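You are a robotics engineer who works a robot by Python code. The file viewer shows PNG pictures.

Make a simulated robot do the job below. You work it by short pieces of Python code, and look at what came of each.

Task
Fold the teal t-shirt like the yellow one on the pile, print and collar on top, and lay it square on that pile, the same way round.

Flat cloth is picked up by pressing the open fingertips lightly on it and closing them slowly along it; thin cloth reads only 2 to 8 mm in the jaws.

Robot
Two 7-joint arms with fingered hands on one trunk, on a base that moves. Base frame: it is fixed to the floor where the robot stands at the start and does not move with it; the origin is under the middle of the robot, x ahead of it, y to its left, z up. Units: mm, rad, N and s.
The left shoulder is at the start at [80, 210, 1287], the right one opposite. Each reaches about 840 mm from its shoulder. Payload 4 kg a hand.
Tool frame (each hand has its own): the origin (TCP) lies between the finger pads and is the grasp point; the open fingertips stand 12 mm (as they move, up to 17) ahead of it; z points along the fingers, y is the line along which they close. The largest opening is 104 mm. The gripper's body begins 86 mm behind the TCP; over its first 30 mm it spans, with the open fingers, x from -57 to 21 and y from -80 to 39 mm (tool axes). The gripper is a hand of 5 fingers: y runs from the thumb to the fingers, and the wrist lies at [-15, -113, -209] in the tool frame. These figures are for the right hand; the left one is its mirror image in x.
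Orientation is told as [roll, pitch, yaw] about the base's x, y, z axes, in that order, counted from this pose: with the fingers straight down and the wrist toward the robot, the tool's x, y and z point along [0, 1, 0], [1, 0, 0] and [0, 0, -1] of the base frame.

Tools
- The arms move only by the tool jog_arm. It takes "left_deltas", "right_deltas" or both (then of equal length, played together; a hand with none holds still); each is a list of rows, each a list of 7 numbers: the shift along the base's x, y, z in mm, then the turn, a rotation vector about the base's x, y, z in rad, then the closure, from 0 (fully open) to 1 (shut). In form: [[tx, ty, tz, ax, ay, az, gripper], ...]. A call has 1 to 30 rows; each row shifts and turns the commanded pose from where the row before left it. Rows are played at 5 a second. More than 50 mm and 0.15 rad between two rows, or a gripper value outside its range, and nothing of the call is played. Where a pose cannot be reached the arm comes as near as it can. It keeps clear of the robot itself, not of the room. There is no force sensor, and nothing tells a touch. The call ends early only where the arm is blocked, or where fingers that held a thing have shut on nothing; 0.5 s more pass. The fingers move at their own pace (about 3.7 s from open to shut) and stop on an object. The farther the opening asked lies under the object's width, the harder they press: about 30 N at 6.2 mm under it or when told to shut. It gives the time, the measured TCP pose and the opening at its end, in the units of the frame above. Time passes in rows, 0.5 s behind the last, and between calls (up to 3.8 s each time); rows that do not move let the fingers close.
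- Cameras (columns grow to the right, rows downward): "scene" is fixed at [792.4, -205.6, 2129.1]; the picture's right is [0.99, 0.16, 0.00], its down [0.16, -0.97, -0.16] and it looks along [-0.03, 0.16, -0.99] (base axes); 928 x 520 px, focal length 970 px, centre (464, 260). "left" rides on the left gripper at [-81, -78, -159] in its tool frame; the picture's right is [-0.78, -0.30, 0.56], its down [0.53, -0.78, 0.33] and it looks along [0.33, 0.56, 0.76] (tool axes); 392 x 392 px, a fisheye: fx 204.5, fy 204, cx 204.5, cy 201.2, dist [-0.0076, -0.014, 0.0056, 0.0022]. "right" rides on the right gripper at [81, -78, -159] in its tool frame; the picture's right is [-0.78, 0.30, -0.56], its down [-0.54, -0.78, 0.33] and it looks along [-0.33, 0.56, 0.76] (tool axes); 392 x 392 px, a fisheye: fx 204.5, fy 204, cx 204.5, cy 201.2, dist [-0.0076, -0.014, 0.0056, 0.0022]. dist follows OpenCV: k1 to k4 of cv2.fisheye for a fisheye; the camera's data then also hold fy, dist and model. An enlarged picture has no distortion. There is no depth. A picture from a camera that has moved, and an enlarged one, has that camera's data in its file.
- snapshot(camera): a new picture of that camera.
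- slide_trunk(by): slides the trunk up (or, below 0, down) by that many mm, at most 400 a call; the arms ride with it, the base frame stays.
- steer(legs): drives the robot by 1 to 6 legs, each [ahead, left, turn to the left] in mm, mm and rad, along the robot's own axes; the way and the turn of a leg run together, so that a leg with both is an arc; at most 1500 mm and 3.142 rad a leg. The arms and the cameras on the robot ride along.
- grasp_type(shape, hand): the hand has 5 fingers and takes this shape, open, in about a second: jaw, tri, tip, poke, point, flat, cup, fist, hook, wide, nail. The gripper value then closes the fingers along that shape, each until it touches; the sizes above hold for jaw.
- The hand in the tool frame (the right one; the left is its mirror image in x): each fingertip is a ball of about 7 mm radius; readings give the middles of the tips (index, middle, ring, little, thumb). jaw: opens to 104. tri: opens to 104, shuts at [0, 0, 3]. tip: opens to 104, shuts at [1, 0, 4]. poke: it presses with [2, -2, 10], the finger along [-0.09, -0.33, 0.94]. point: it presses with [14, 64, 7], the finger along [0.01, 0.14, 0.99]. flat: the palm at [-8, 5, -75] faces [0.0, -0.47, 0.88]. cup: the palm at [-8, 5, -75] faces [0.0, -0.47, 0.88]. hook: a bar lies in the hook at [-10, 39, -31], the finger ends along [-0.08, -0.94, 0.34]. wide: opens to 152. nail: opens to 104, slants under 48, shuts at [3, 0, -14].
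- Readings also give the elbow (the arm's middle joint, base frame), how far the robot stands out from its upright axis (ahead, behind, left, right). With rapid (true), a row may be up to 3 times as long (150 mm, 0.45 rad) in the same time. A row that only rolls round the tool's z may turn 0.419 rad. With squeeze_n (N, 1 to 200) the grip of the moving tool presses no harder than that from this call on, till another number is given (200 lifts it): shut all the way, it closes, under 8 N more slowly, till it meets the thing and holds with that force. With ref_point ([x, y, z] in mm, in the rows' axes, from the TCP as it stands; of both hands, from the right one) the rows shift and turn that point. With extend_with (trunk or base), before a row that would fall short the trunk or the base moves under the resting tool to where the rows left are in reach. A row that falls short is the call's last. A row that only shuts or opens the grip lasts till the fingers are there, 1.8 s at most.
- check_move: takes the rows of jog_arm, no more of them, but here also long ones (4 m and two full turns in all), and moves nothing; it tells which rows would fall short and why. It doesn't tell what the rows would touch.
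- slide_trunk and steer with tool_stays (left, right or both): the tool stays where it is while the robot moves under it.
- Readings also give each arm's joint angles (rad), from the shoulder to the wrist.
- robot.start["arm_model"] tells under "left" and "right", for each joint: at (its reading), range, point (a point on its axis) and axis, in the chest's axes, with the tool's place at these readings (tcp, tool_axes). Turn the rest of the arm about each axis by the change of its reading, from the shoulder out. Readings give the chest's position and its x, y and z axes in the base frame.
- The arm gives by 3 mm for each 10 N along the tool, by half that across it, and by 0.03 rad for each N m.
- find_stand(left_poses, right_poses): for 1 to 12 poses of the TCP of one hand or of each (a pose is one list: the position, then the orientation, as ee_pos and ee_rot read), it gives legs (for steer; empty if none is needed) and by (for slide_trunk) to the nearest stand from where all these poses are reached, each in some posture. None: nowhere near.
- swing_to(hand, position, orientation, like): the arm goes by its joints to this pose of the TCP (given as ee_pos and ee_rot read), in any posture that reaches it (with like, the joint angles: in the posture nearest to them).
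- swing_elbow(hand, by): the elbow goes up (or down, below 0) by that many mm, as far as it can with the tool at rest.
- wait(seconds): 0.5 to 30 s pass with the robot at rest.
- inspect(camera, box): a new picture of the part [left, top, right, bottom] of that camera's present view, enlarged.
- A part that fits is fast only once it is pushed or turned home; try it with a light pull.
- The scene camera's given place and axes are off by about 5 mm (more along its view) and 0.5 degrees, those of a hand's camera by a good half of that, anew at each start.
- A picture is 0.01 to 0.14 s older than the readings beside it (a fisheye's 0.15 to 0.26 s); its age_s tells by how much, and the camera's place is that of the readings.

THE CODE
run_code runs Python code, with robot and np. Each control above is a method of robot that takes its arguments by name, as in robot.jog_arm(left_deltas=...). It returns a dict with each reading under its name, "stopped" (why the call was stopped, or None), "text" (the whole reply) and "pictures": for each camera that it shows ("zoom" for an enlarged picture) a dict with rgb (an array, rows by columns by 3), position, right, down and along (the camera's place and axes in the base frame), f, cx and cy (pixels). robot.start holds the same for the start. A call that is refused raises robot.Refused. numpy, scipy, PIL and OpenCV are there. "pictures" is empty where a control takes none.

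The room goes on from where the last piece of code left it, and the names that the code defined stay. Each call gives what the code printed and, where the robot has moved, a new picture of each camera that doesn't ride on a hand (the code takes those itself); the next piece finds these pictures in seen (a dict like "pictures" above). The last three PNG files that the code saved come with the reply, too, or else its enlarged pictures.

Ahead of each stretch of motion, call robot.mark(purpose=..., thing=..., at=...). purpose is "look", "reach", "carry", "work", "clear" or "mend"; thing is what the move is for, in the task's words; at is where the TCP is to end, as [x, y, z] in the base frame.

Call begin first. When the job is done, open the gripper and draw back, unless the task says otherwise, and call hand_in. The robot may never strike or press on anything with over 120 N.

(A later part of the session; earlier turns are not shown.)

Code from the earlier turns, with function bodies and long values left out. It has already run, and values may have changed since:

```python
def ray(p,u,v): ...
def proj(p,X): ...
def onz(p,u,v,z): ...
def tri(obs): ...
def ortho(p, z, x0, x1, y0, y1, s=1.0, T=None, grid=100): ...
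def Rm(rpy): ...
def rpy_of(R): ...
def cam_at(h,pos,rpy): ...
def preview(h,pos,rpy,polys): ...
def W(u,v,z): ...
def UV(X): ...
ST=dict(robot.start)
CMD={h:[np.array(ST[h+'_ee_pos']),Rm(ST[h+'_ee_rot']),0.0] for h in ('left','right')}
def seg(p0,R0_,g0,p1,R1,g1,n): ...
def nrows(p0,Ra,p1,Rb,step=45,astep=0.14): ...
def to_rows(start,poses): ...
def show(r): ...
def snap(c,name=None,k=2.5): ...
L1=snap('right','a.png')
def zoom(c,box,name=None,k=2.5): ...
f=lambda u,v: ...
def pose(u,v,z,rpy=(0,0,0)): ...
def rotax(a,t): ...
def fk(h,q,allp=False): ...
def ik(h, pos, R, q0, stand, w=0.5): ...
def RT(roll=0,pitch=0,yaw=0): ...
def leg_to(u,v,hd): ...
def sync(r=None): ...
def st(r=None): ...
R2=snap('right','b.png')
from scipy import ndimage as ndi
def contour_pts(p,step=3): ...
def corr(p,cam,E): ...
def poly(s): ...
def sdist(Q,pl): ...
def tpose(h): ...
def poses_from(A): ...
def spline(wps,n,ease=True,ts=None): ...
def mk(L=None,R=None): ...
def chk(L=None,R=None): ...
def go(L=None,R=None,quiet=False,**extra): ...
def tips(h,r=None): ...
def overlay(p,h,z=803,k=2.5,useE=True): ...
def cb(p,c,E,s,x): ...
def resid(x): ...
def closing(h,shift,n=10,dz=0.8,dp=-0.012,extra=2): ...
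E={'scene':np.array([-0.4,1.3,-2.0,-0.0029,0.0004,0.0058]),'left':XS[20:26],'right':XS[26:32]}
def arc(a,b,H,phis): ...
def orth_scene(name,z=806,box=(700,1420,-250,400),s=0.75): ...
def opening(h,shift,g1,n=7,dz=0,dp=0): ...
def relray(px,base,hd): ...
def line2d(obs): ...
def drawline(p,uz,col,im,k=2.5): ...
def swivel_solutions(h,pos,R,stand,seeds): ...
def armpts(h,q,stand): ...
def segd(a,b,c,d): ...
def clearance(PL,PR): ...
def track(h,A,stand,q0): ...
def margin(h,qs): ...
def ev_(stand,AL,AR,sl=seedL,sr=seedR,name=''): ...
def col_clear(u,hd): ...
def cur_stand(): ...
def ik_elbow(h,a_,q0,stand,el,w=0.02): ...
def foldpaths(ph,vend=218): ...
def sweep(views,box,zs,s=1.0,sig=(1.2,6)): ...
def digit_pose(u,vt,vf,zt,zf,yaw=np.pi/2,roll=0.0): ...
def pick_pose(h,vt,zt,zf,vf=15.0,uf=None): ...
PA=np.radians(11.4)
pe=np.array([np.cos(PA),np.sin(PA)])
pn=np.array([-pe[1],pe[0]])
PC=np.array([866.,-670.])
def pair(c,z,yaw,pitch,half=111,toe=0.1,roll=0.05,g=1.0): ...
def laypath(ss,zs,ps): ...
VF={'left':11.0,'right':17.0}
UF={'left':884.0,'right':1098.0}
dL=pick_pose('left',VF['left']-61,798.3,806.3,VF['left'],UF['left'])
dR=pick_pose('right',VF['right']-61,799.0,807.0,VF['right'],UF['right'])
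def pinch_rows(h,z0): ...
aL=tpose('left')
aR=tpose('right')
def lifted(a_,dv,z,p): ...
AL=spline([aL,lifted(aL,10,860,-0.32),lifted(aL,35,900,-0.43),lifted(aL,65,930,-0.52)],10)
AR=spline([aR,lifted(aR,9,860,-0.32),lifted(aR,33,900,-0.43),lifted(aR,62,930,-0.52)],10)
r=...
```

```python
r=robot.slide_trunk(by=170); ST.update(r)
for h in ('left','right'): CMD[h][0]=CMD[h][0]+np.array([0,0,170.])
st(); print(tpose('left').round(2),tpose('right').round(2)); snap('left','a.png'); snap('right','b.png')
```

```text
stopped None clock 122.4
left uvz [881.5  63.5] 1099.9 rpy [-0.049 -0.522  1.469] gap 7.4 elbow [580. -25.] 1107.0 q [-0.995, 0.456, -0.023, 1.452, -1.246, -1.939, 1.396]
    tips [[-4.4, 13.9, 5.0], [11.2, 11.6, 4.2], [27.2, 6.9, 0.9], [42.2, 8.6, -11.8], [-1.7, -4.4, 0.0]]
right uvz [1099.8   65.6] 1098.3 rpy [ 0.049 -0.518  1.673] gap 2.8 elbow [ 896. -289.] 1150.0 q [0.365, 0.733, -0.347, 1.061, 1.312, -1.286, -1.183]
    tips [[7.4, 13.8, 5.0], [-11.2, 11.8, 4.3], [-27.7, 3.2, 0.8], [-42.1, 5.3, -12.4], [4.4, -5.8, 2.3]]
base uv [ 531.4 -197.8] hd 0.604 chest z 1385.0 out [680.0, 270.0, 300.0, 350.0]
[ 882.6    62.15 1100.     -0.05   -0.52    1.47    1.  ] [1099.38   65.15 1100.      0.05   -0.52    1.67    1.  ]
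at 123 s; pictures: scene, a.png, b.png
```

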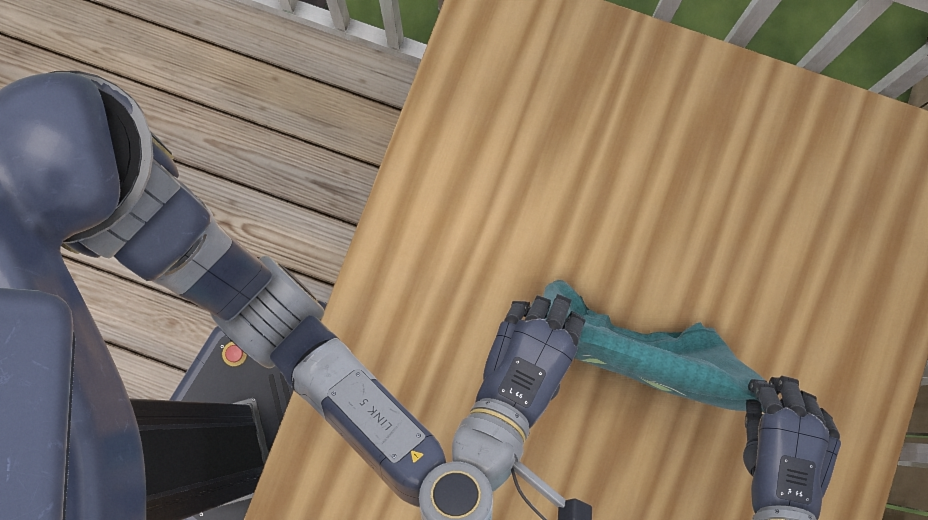

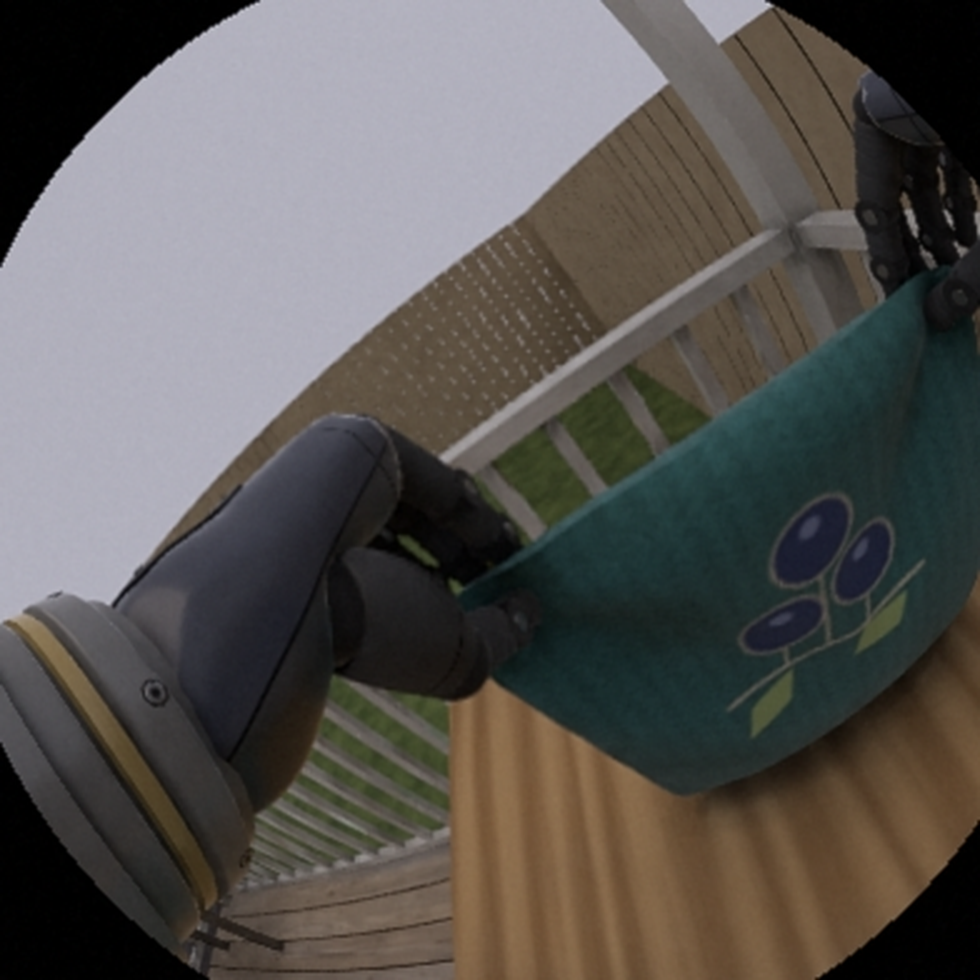

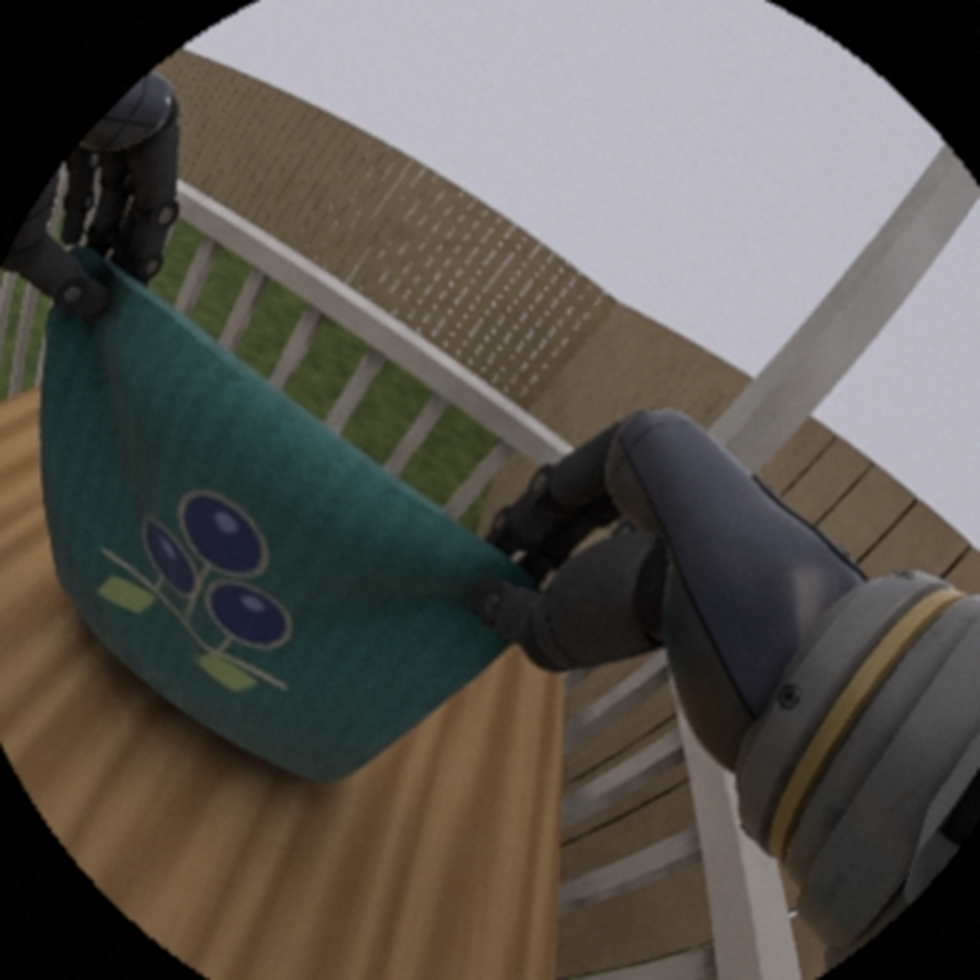

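```python
def rigid(aL,aR,c1,z,dyaw,pitch,spread=0.0):
    c0=(aL[:2]+aR[:2])/2; Rr=np.array([[np.cos(dyaw),-np.sin(dyaw)],[np.sin(dyaw),np.cos(dyaw)]]); out=[]
    for a_ in (aL,aR):
        q=a_.copy(); d=a_[:2]-c0; d=d*(1+spread/2/np.linalg.norm(d)); q[:2]=np.asarray(c1)+Rr@d; q[2]=z; q[4]=pitch; q[5]+=dyaw; out.append(q)
    return out
aL=tpose('left'); aR=tpose('right'); stand=cur_stand(); hd=stand[2]
c0=(aL[:2]+aR[:2])/2; cend=np.array(stand[:2])+540*np.array([np.cos(hd),np.sin(hd)])
d=aR[:2]-aL[:2]; yaw0=np.arctan2(d[1],d[0])+np.pi/2; print(c0,cend,yaw0)
sm=lambda s: 3*np.clip(s,0,1)**2-2*np.clip(s,0,1)**3
S_=np.arange(1,23)/22
o=[rigid(aL,aR,c0+(cend-c0)*sm(s),1100+92*sm(s/0.55),(hd-yaw0)*sm((s-0.2)/0.8),-0.52-0.1*sm(s),3*sm(s)) for s in S_]
AL=np.array([x[0] for x in o]); AR=np.array([x[1] for x in o])
r=chk(AL,AR)
if 'every row is in reach' in r['text']:
    r=go(AL,AR); snap('left','a.png'); snap('right','b.png')
```

```text
[990.98886139  63.65192308] [975.68846211 109.07441062] 1.5846344295536559
left_deltas 22 max step 13.4 0.084
right_deltas 22 max step 11.4 0.084
every row is in reach
left fingertips at the last pose, as now bent (base frame): [[948.0, 26.0, 1197.0], [941.0, 42.0, 1196.0], [932.0, 55.0, 1195.0], [921.0, 68.0, 1205.0], [930.0, 24.0, 1190.0]]
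right fingertips at the last pose, as now bent (base frame): [[1031.0, -162.0, 1195.0], [1039.0, -179.0, 1193.0], [1040.0, -199.0, 1192.0], [1043.0, -215.0, 1202.0], [1019.0, -173.0, 1187.0]]
stopped None clock 128.3
left uvz [910.9 201.2] 1192.5 rpy [-0.056 -0.62   0.495] gap 6.8 elbow [519.  17.] 1088.0 q [-0.499, 0.213, 0.339, 2.072, -0.037, -1.004, 0.003]
    tips [[-4.4, 13.9, 5.0], [11.2, 11.6, 4.2], [26.8, 6.2, 1.3], [42.2, 8.6, -11.8], [-4.3, -3.7, 0.6]]
right uvz [1038.6   19.2] 1191.8 rpy [ 0.049 -0.616  0.689] gap 2.8 elbow [ 759. -312.] 1089.0 q [0.143, 0.222, -0.401, 2.065, -0.108, -1.019, 0.218]
    tips [[8.4, 12.6, 5.1], [-10.1, 10.8, 5.0], [-27.7, 3.2, 0.8], [-42.1, 5.3, -12.4], [2.3, -4.5, 2.5]]
base uv [ 531.4 -197.8] hd 0.604 chest z 1385.6 out [570.0, 270.0, 300.0, 280.0]
left meas-cmd [-2.3  1.7] 0.5
right meas-cmd [0.5 0.5] -0.2
at 129 s; pictures: scene, a.png, b.png
```

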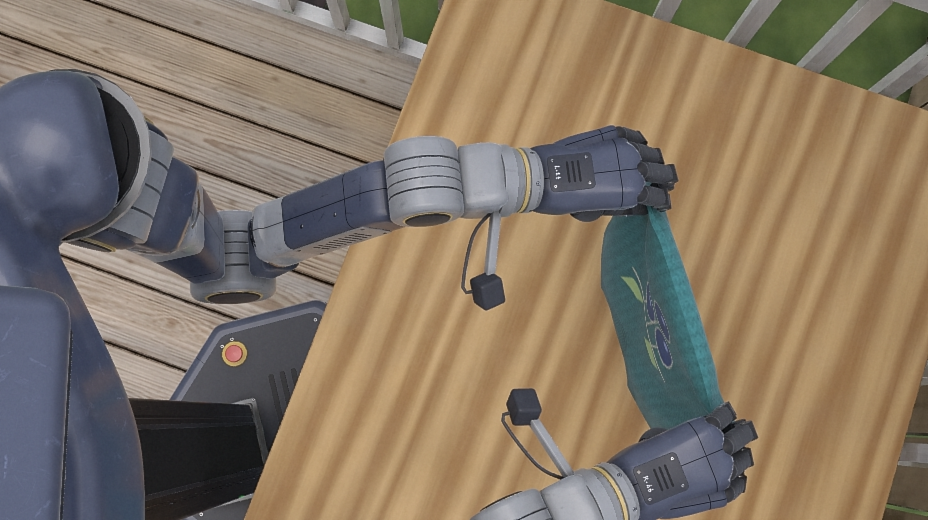

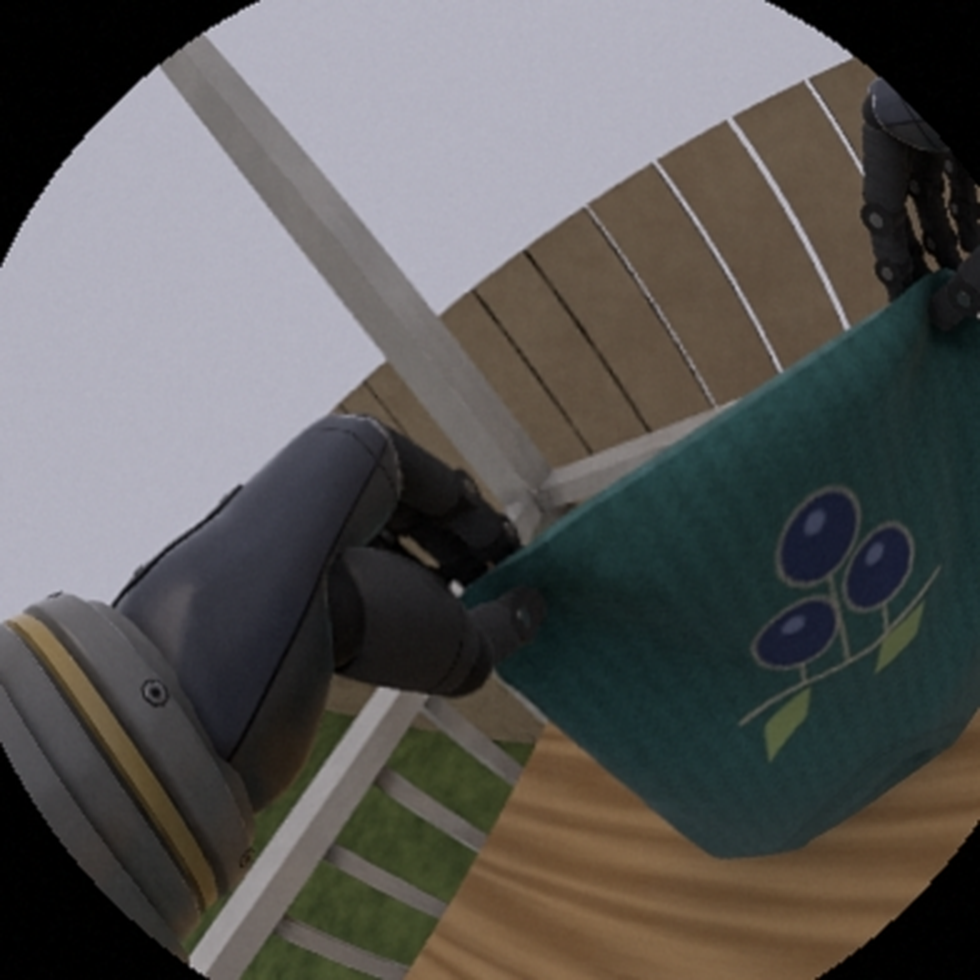

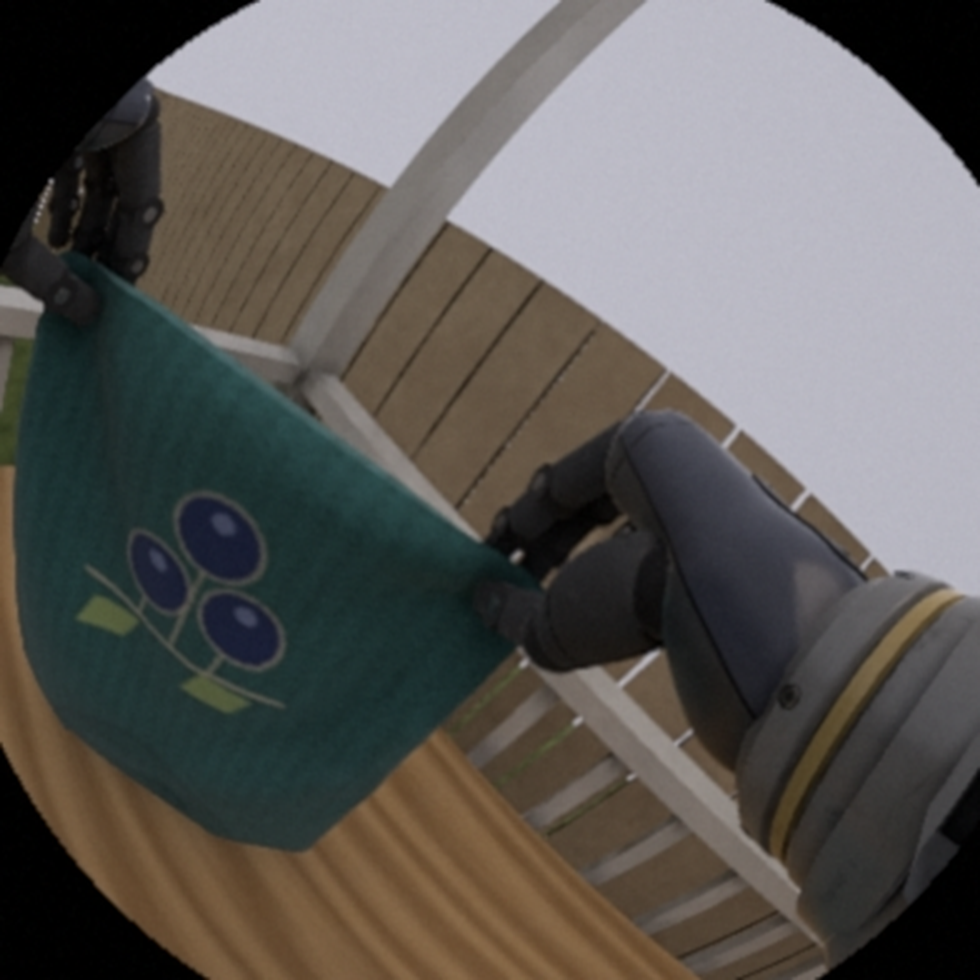

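```python
a=zoom('left',[265,250,392,365],'a.png'); b=zoom('right',[0,240,135,365],'b.png'); c=zoom('scene',[560,190,760,450],'c.png')
```

```text
at 129 s; pictures: a.png, b.png, c.png
```

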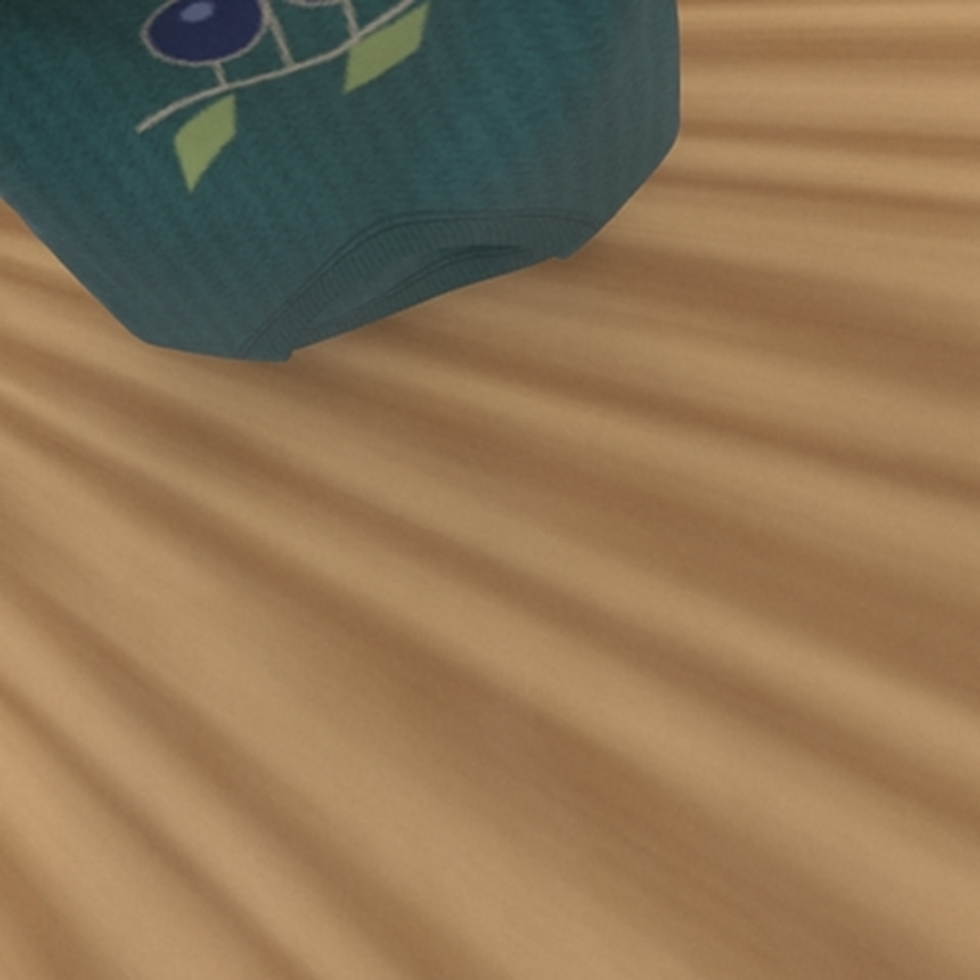

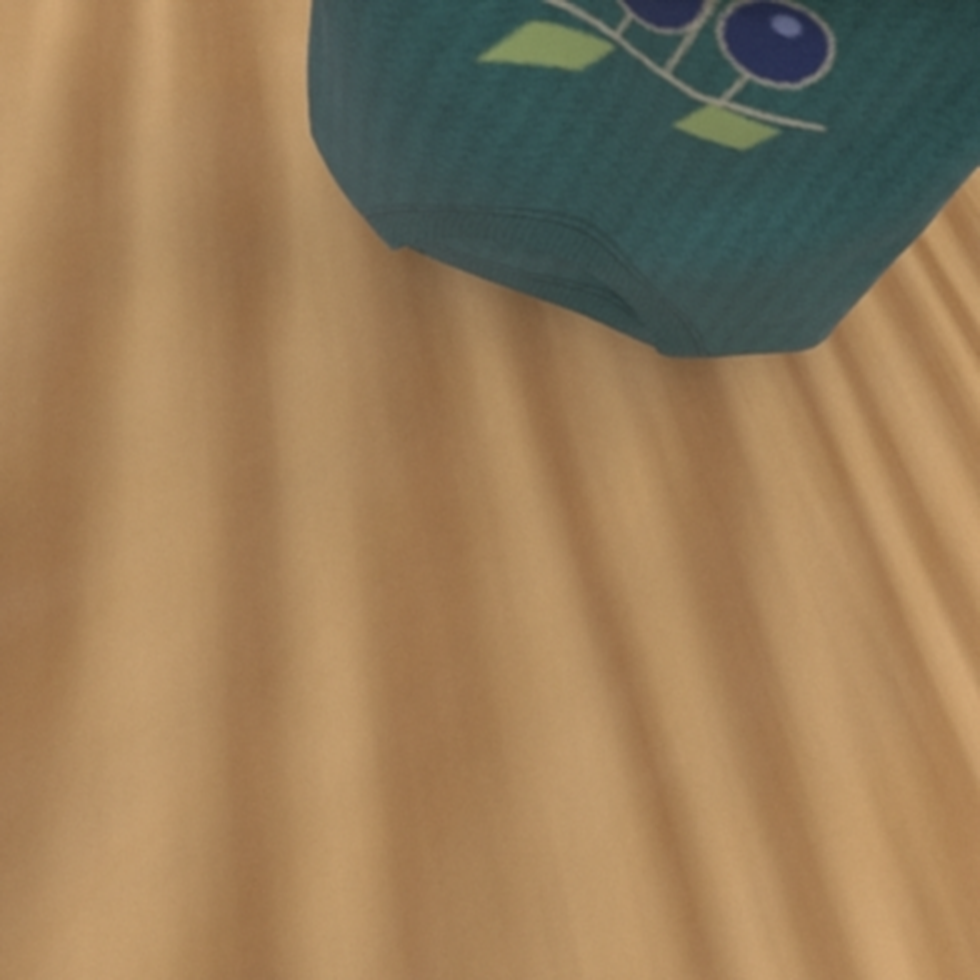

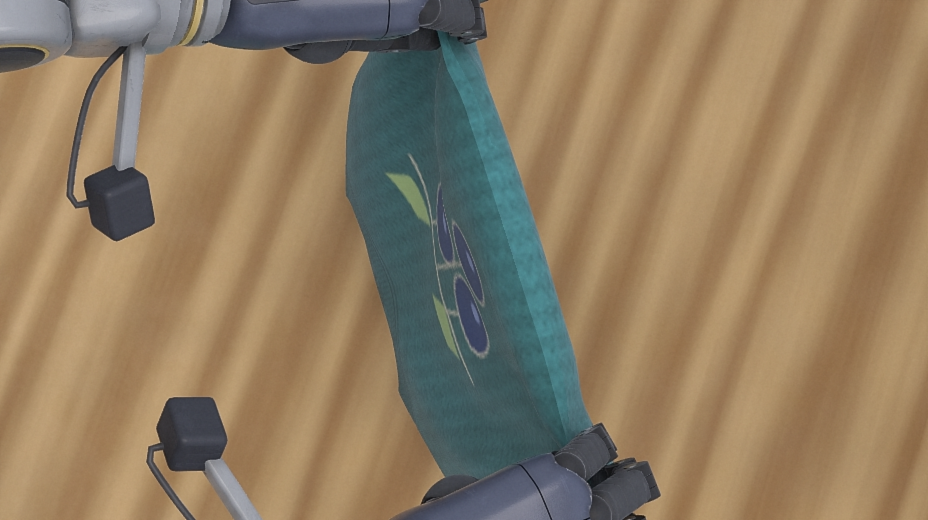

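```python
qa=corr(a,'left',E); qb=corr(b,'right',E); qs=corr(c,'scene',E)
pL=np.array(ST['left_ee_pos']); pR=np.array(ST['right_ee_pos']); mid=(pL+pR)/2; nn=(pL-pR); nn[2]=0; nn/=np.linalg.norm(nn); ee=np.array([nn[1],-nn[0],0])
for n,(l_,r_,s_) in dict(tipL=((291,361),(394,250),(347,194)),tipR=((567,259),(661,354),(399,391)),shL=((150,345),(315,140),None),shR=((679,135),(818,346),None),leafL=((190,191),(477,60),(386,173)),stemR=(None,(826,128),(473,385))).items():
    obs=[(q,*uv) for q,uv in ((qa,l_ and f(*l_)),(qb,f(*r_)),(qs,s_)) if uv]
    X,rs=tri(obs); print(n,'fwd',round((X-mid)@ee),'left',round((X-mid)@nn),'down',round(mid[2]-X[2]),np.round(rs,1))
```

```text
tipL fwd -9 left 69 down 320 [2.2 1.2 3.3]
tipR fwd -10 left -65 down 326 [0.7 1.  0.9]
shL fwd 14 left 134 down 307 [0.6 0.6]
shR fwd 11 left -143 down 315 [1.7 1.7]
leafL fwd -10 left 61 down 165 [2.  1.  2.9]
stemR fwd -6 left -67 down 120 [2. 2.]
at 129 s; pictures: none, as the robot has not moved
```

```python
bc=PC-775*pe; lg=leg_to(bc[0],bc[1],PA); print(lg)
r=robot.steer(legs=[lg]); sync(r); st()
def sn(X): d=UV(X)-PC; return np.stack([d@pe,d@pn],-1)
print('hands s,n',sn(np.array(ST['left_ee_pos'])).round(1),sn(np.array(ST['right_ee_pos'])).round(1))
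snap('left','a.png'); snap('right','b.png')
```

```text
[-640.1467067883136, -412.16613168714366, -0.40552802448803404]
stopped None clock 133.3
left uvz [ 609.7 -607.8] 1192.5 rpy [-0.054 -0.62   0.092] gap 6.5 elbow [ 177. -624.] 1088.0 q [-0.499, 0.213, 0.339, 2.072, -0.037, -1.004, 0.003]
    tips [[-4.4, 13.9, 5.0], [12.5, 10.5, 3.9], [26.8, 6.2, 1.3], [42.2, 8.6, -11.8], [-5.0, -4.1, 1.1]]
right uvz [ 656.2 -825.1] 1191.6 rpy [ 0.049 -0.616  0.288] gap 2.8 elbow [  270. -1020.] 1089.0 q [0.143, 0.223, -0.401, 2.065, -0.108, -1.019, 0.218]
    tips [[8.4, 12.6, 5.1], [-9.8, 11.6, 5.5], [-28.3, 3.6, 2.0], [-42.1, 5.3, -12.4], [1.2, -5.1, 2.7]]
base uv [  99.6 -829.4] hd 0.197 chest z 1385.6 out [570.0, 270.0, 300.0, 280.0]
hands s,n [-239.   111.6] [-236.3 -110.6]
at 135 s; pictures: scene, a.png, b.png
```

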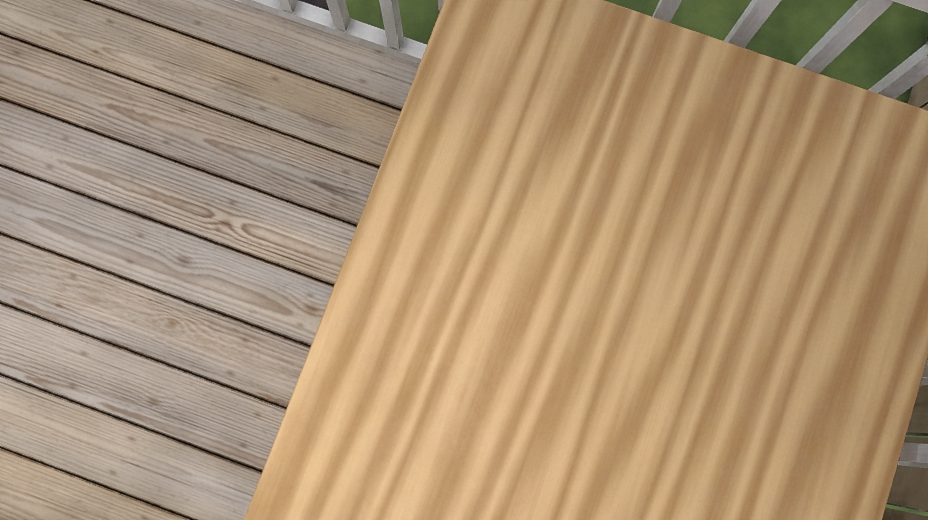

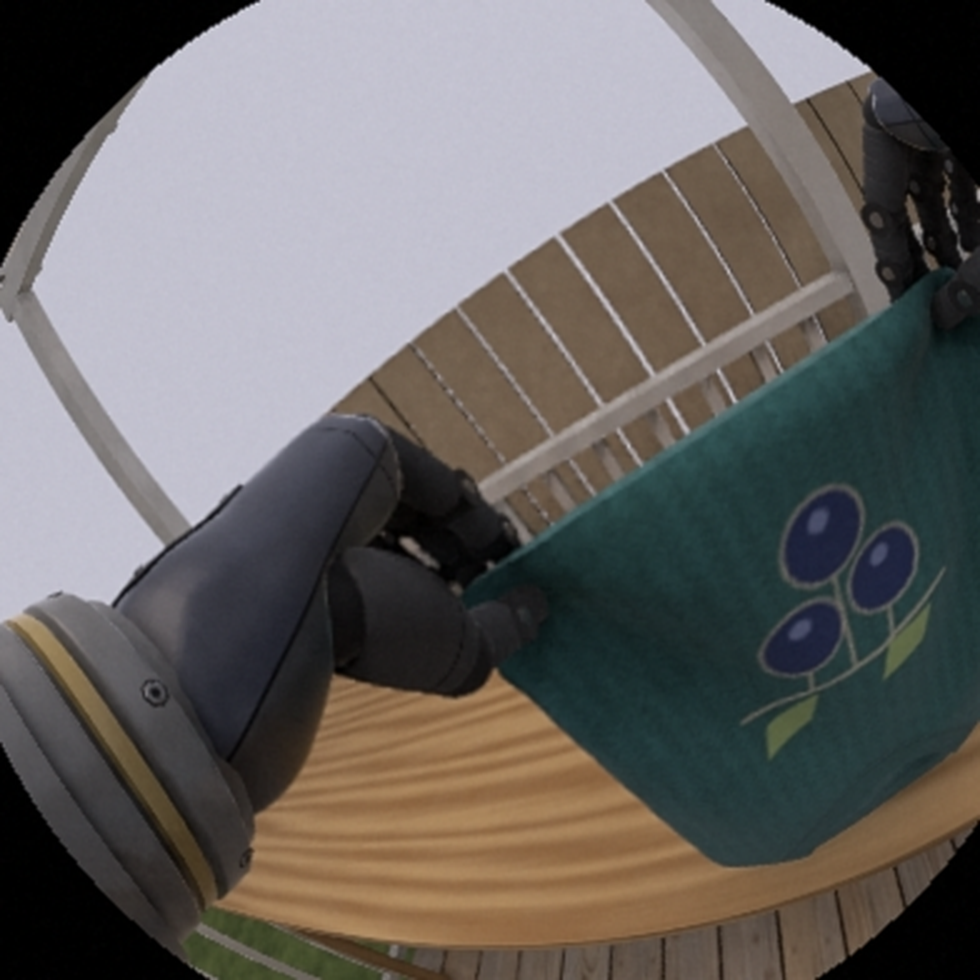

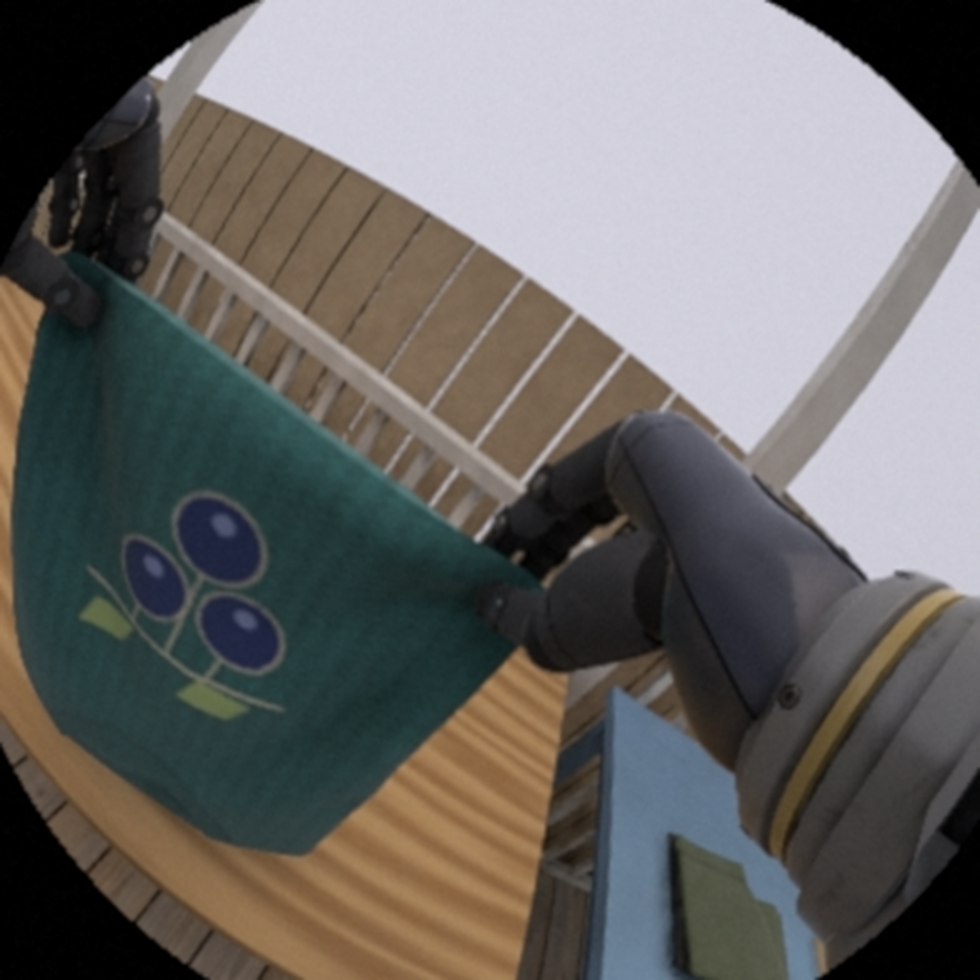

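```python
def edge_scan(p,axis,fixed,rng,z=801):
    out=[]
    for t in fixed:
        xs=np.arange(*rng,0.5); X=np.array([W(x_,t,z) if axis=='u' else W(t,x_,z) for x_ in xs]); uv=proj(p,X)
        if uv.min()<2 or uv.max()>389: out.append(None); continue
        im=p['rgb'].astype(float); g_=ndi.map_coordinates((im[...,0]-im[...,2])/(im.sum(-1)+1),[uv[:,1],uv[:,0]],order=1)
        dg=np.abs(ndi.gaussian_filter1d(g_,4,order=1)); out.append(float(xs[dg.argmax()]))
    return out
Ln=corr(snap('left'),'left',E); Rn=corr(snap('right'),'right',E)
print('near edge now L',edge_scan(Ln,'u',[-400,-500,-600,-700,-800],(560,620)))
print('near edge now R',edge_scan(Rn,'u',[-600,-700,-800,-900],(560,620)))
print('near edge before',edge_scan(corr(L1,'right',E),'u',[-300,-400,-500,-600],(560,620)),edge_scan(corr(R2,'right',E),'u',[-400,-500,-600,-700],(560,620)))
print('right edge now',edge_scan(Rn,'v',[620,700,800,900,1000],(-1180,-1100)))
print('right edge before',edge_scan(corr(L1,'right',E),'v',[900,1000,1100],(-1180,-1100)),edge_scan(corr(R2,'right',E),'v',[700,800,900,1000,1100],(-1180,-1100)))
a=zoom('left',[265,250,392,365],'a.png'); b=zoom('right',[0,240,135,365],'b.png')
```

```text
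near edge now L [583.0, 583.5, 579.0, 582.0, None]
near edge now R [None, 583.5, 584.0, None]
near edge before [591.5, 592.0, 587.0, 591.0] [585.0, 588.5, 590.5, 588.5]
right edge now [None, None, -1126.0, -1129.0, -1174.0]
right edge before [-1151.0, -1160.5, -1167.0] [-1112.0, -1162.5, -1129.0, -1133.0, -1160.5]
at 135 s; pictures: a.png, b.png
```

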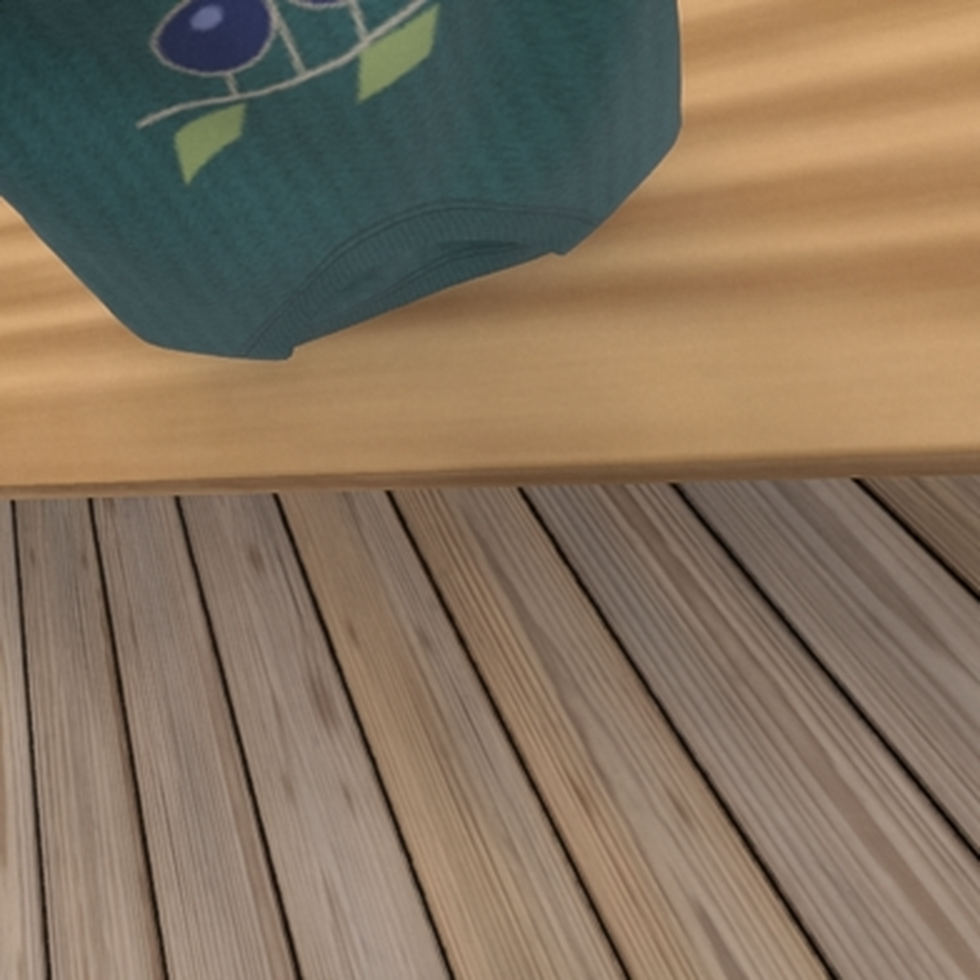

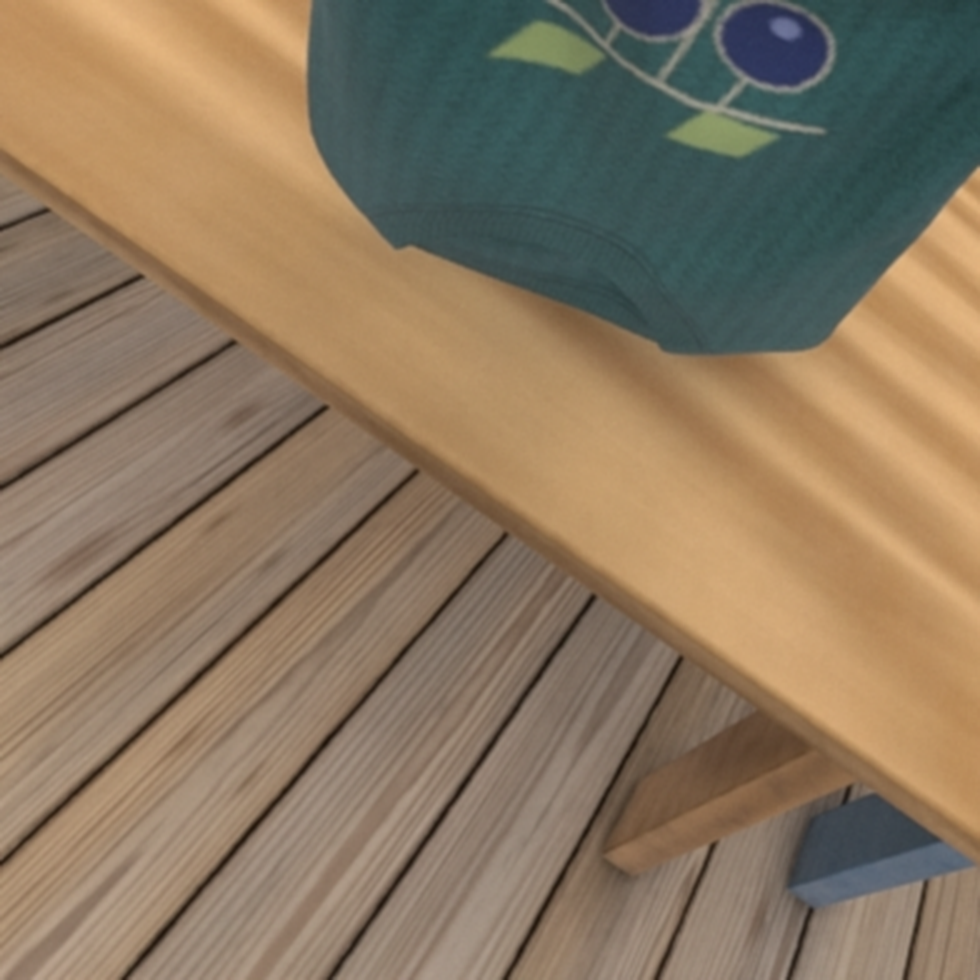

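```python
def lay(ss,zs,ps,n0=4.0,half=111.0,toeL=0.103,toeR=0.092,g=1.0):
    L=[];R=[]
    for s,z,p in zip(ss,zs,ps):
        c=PC+s*pe+n0*pn
        L.append(np.r_[c+half*pn,z,-0.052,p,PA-toeL,g]); R.append(np.r_[c-half*pn,z,0.05,p,PA+toeR,g])
    return np.array(L),np.array(R)
for h in ('left','right'): CMD[h][2]=1.0
WL,WR=lay([-205,-175,-118,-62,-15],[1180,1156,1100,1050,1012],[-0.61,-0.6,-0.57,-0.53,-0.5])
AL=spline([tpose('left'),*WL],24); AR=spline([tpose('right'),*WR],24)
print(np.c_[(AL[:,:2]-PC)@pe,AL[:,2]].round().T)
r=chk(AL,AR)
if 'every row is in reach' in r['text']:
    r=go(AL,AR); snap('left','a.png'); snap('right','b.png')
```

```text
[[-233. -225. -216. -207. -197. -187. -177. -166. -156. -145. -134. -124. -112. -101.  -90.  -80.  -69.  -59.  -50.  -41.  -33.  -26.  -20.  -15.]
 [1191. 1189. 1185. 1181. 1175. 1167. 1158. 1148. 1138. 1127. 1116. 1105. 1095. 1085. 1075. 1065. 1056. 1048. 1040. 1033. 1026. 1021. 1016. 1012.]]
left_deltas 24 max step 15.4 0.008
right_deltas 24 max step 15.2 0.008
every row is in reach
left fingertips at the last pose, as now bent (base frame): [[724.0, -712.0, 1014.0], [723.0, -695.0, 1013.0], [718.0, -679.0, 1013.0], [716.0, -663.0, 1024.0], [706.0, -710.0, 1009.0]]
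right fingertips at the last pose, as now bent (base frame): [[723.0, -918.0, 1014.0], [725.0, -935.0, 1013.0], [718.0, -955.0, 1011.0], [715.0, -970.0, 1023.0], [708.0, -926.0, 1008.0]]
stopped None clock 140.3
left uvz [ 829.2 -559.2] 1011.7 rpy [-0.056 -0.499  0.099] gap 6.5 elbow [ 329. -610.] 1155.0 q [-0.204, 0.759, 0.267, 0.719, 0.171, -0.335, -0.335]
    tips [[-4.4, 13.9, 5.0], [12.5, 10.5, 3.9], [26.8, 6.2, 1.3], [42.2, 8.6, -11.8], [-4.4, -3.5, 1.6]]
right uvz [ 872.7 -777.2] 1011.4 rpy [ 0.052 -0.499  0.287] gap 2.8 elbow [ 412. -986.] 1155.0 q [0.014, 0.761, -0.344, 0.728, -0.012, -0.323, 0.321]
    tips [[8.4, 12.6, 5.1], [-9.8, 11.6, 5.5], [-28.3, 3.6, 2.0], [-42.1, 5.3, -12.4], [0.7, -5.6, 1.6]]
base uv [  99.6 -829.4] hd 0.197 chest z 1385.6 out [800.0, 270.0, 290.0, 280.0]
left meas-cmd [0.6 1. ] -0.3
right meas-cmd [0.3 0.6] -0.6
at 142 s; pictures: scene, a.png, b.png
```

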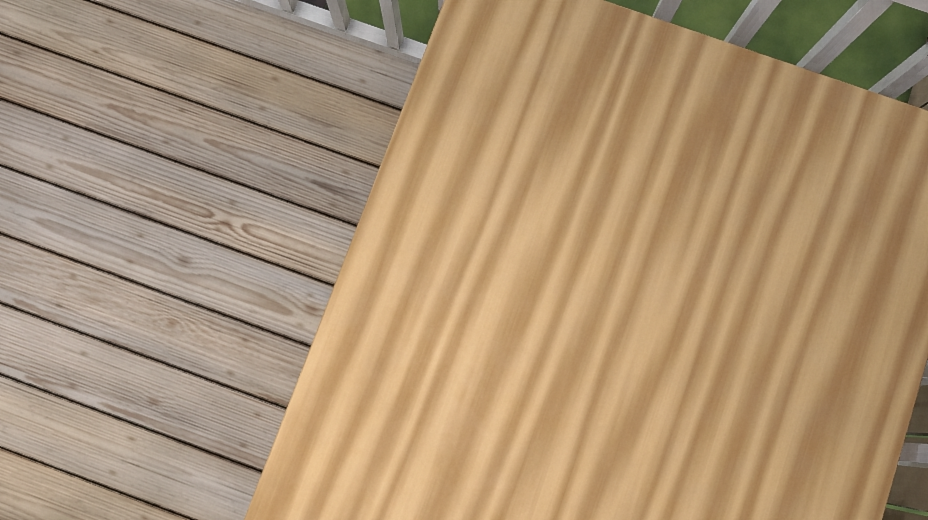

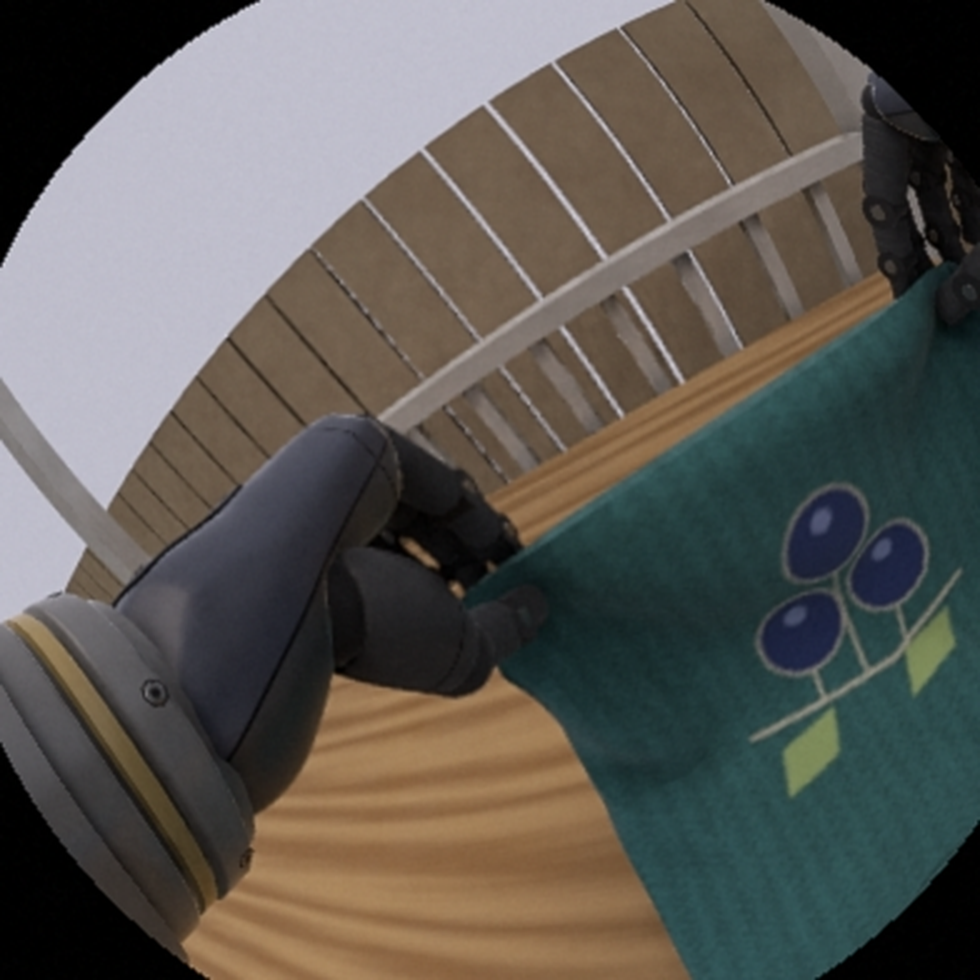

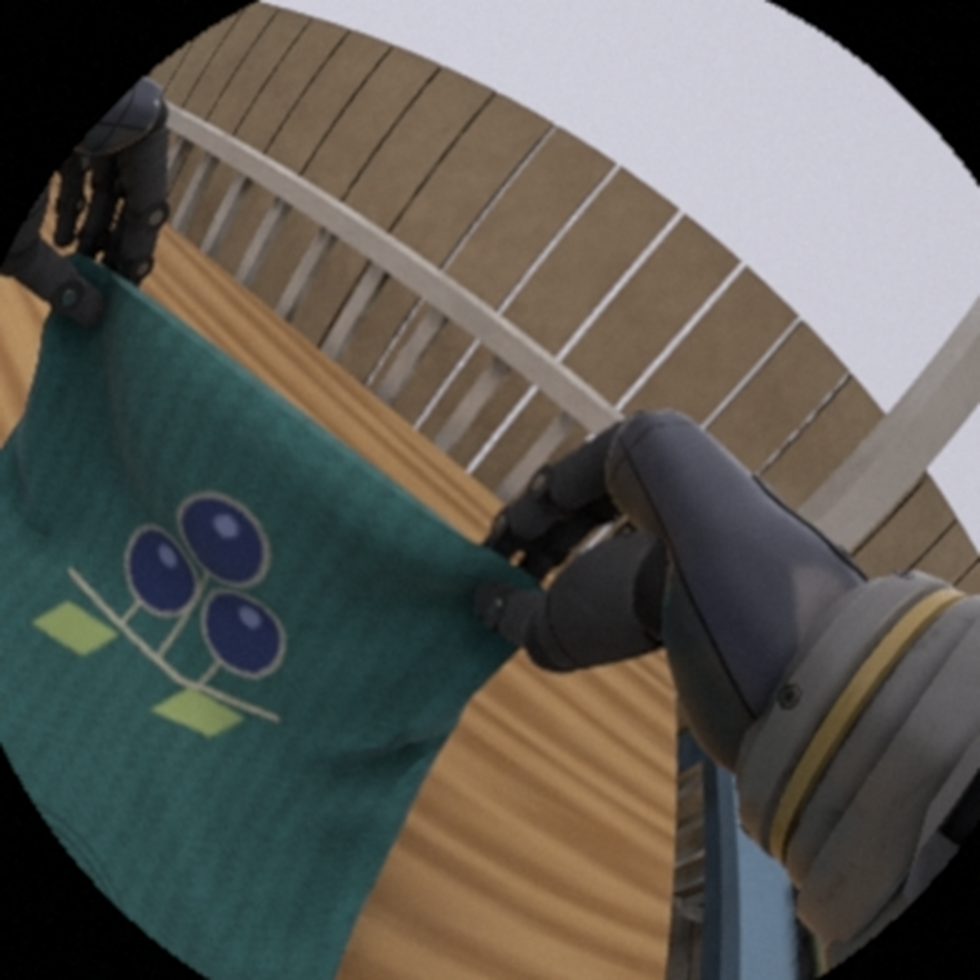

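```python
import inspect as _i
pl=snap('left','a.png'); pr=snap('right','b.png')
st()
```

```text
stopped None clock 140.3
left uvz [ 829.2 -559.2] 1011.7 rpy [-0.056 -0.499  0.099] gap 6.5 elbow [ 329. -610.] 1155.0 q [-0.204, 0.759, 0.267, 0.719, 0.171, -0.335, -0.335]
    tips [[-4.4, 13.9, 5.0], [12.5, 10.5, 3.9], [26.8, 6.2, 1.3], [42.2, 8.6, -11.8], [-4.4, -3.5, 1.6]]
right uvz [ 872.7 -777.2] 1011.4 rpy [ 0.052 -0.499  0.287] gap 2.8 elbow [ 412. -986.] 1155.0 q [0.014, 0.761, -0.344, 0.728, -0.012, -0.323, 0.321]
    tips [[8.4, 12.6, 5.1], [-9.8, 11.6, 5.5], [-28.3, 3.6, 2.0], [-42.1, 5.3, -12.4], [0.7, -5.6, 1.6]]
base uv [  99.6 -829.4] hd 0.197 chest z 1385.6 out [800.0, 270.0, 290.0, 280.0]
at 147 s; pictures: a.png, b.png
```

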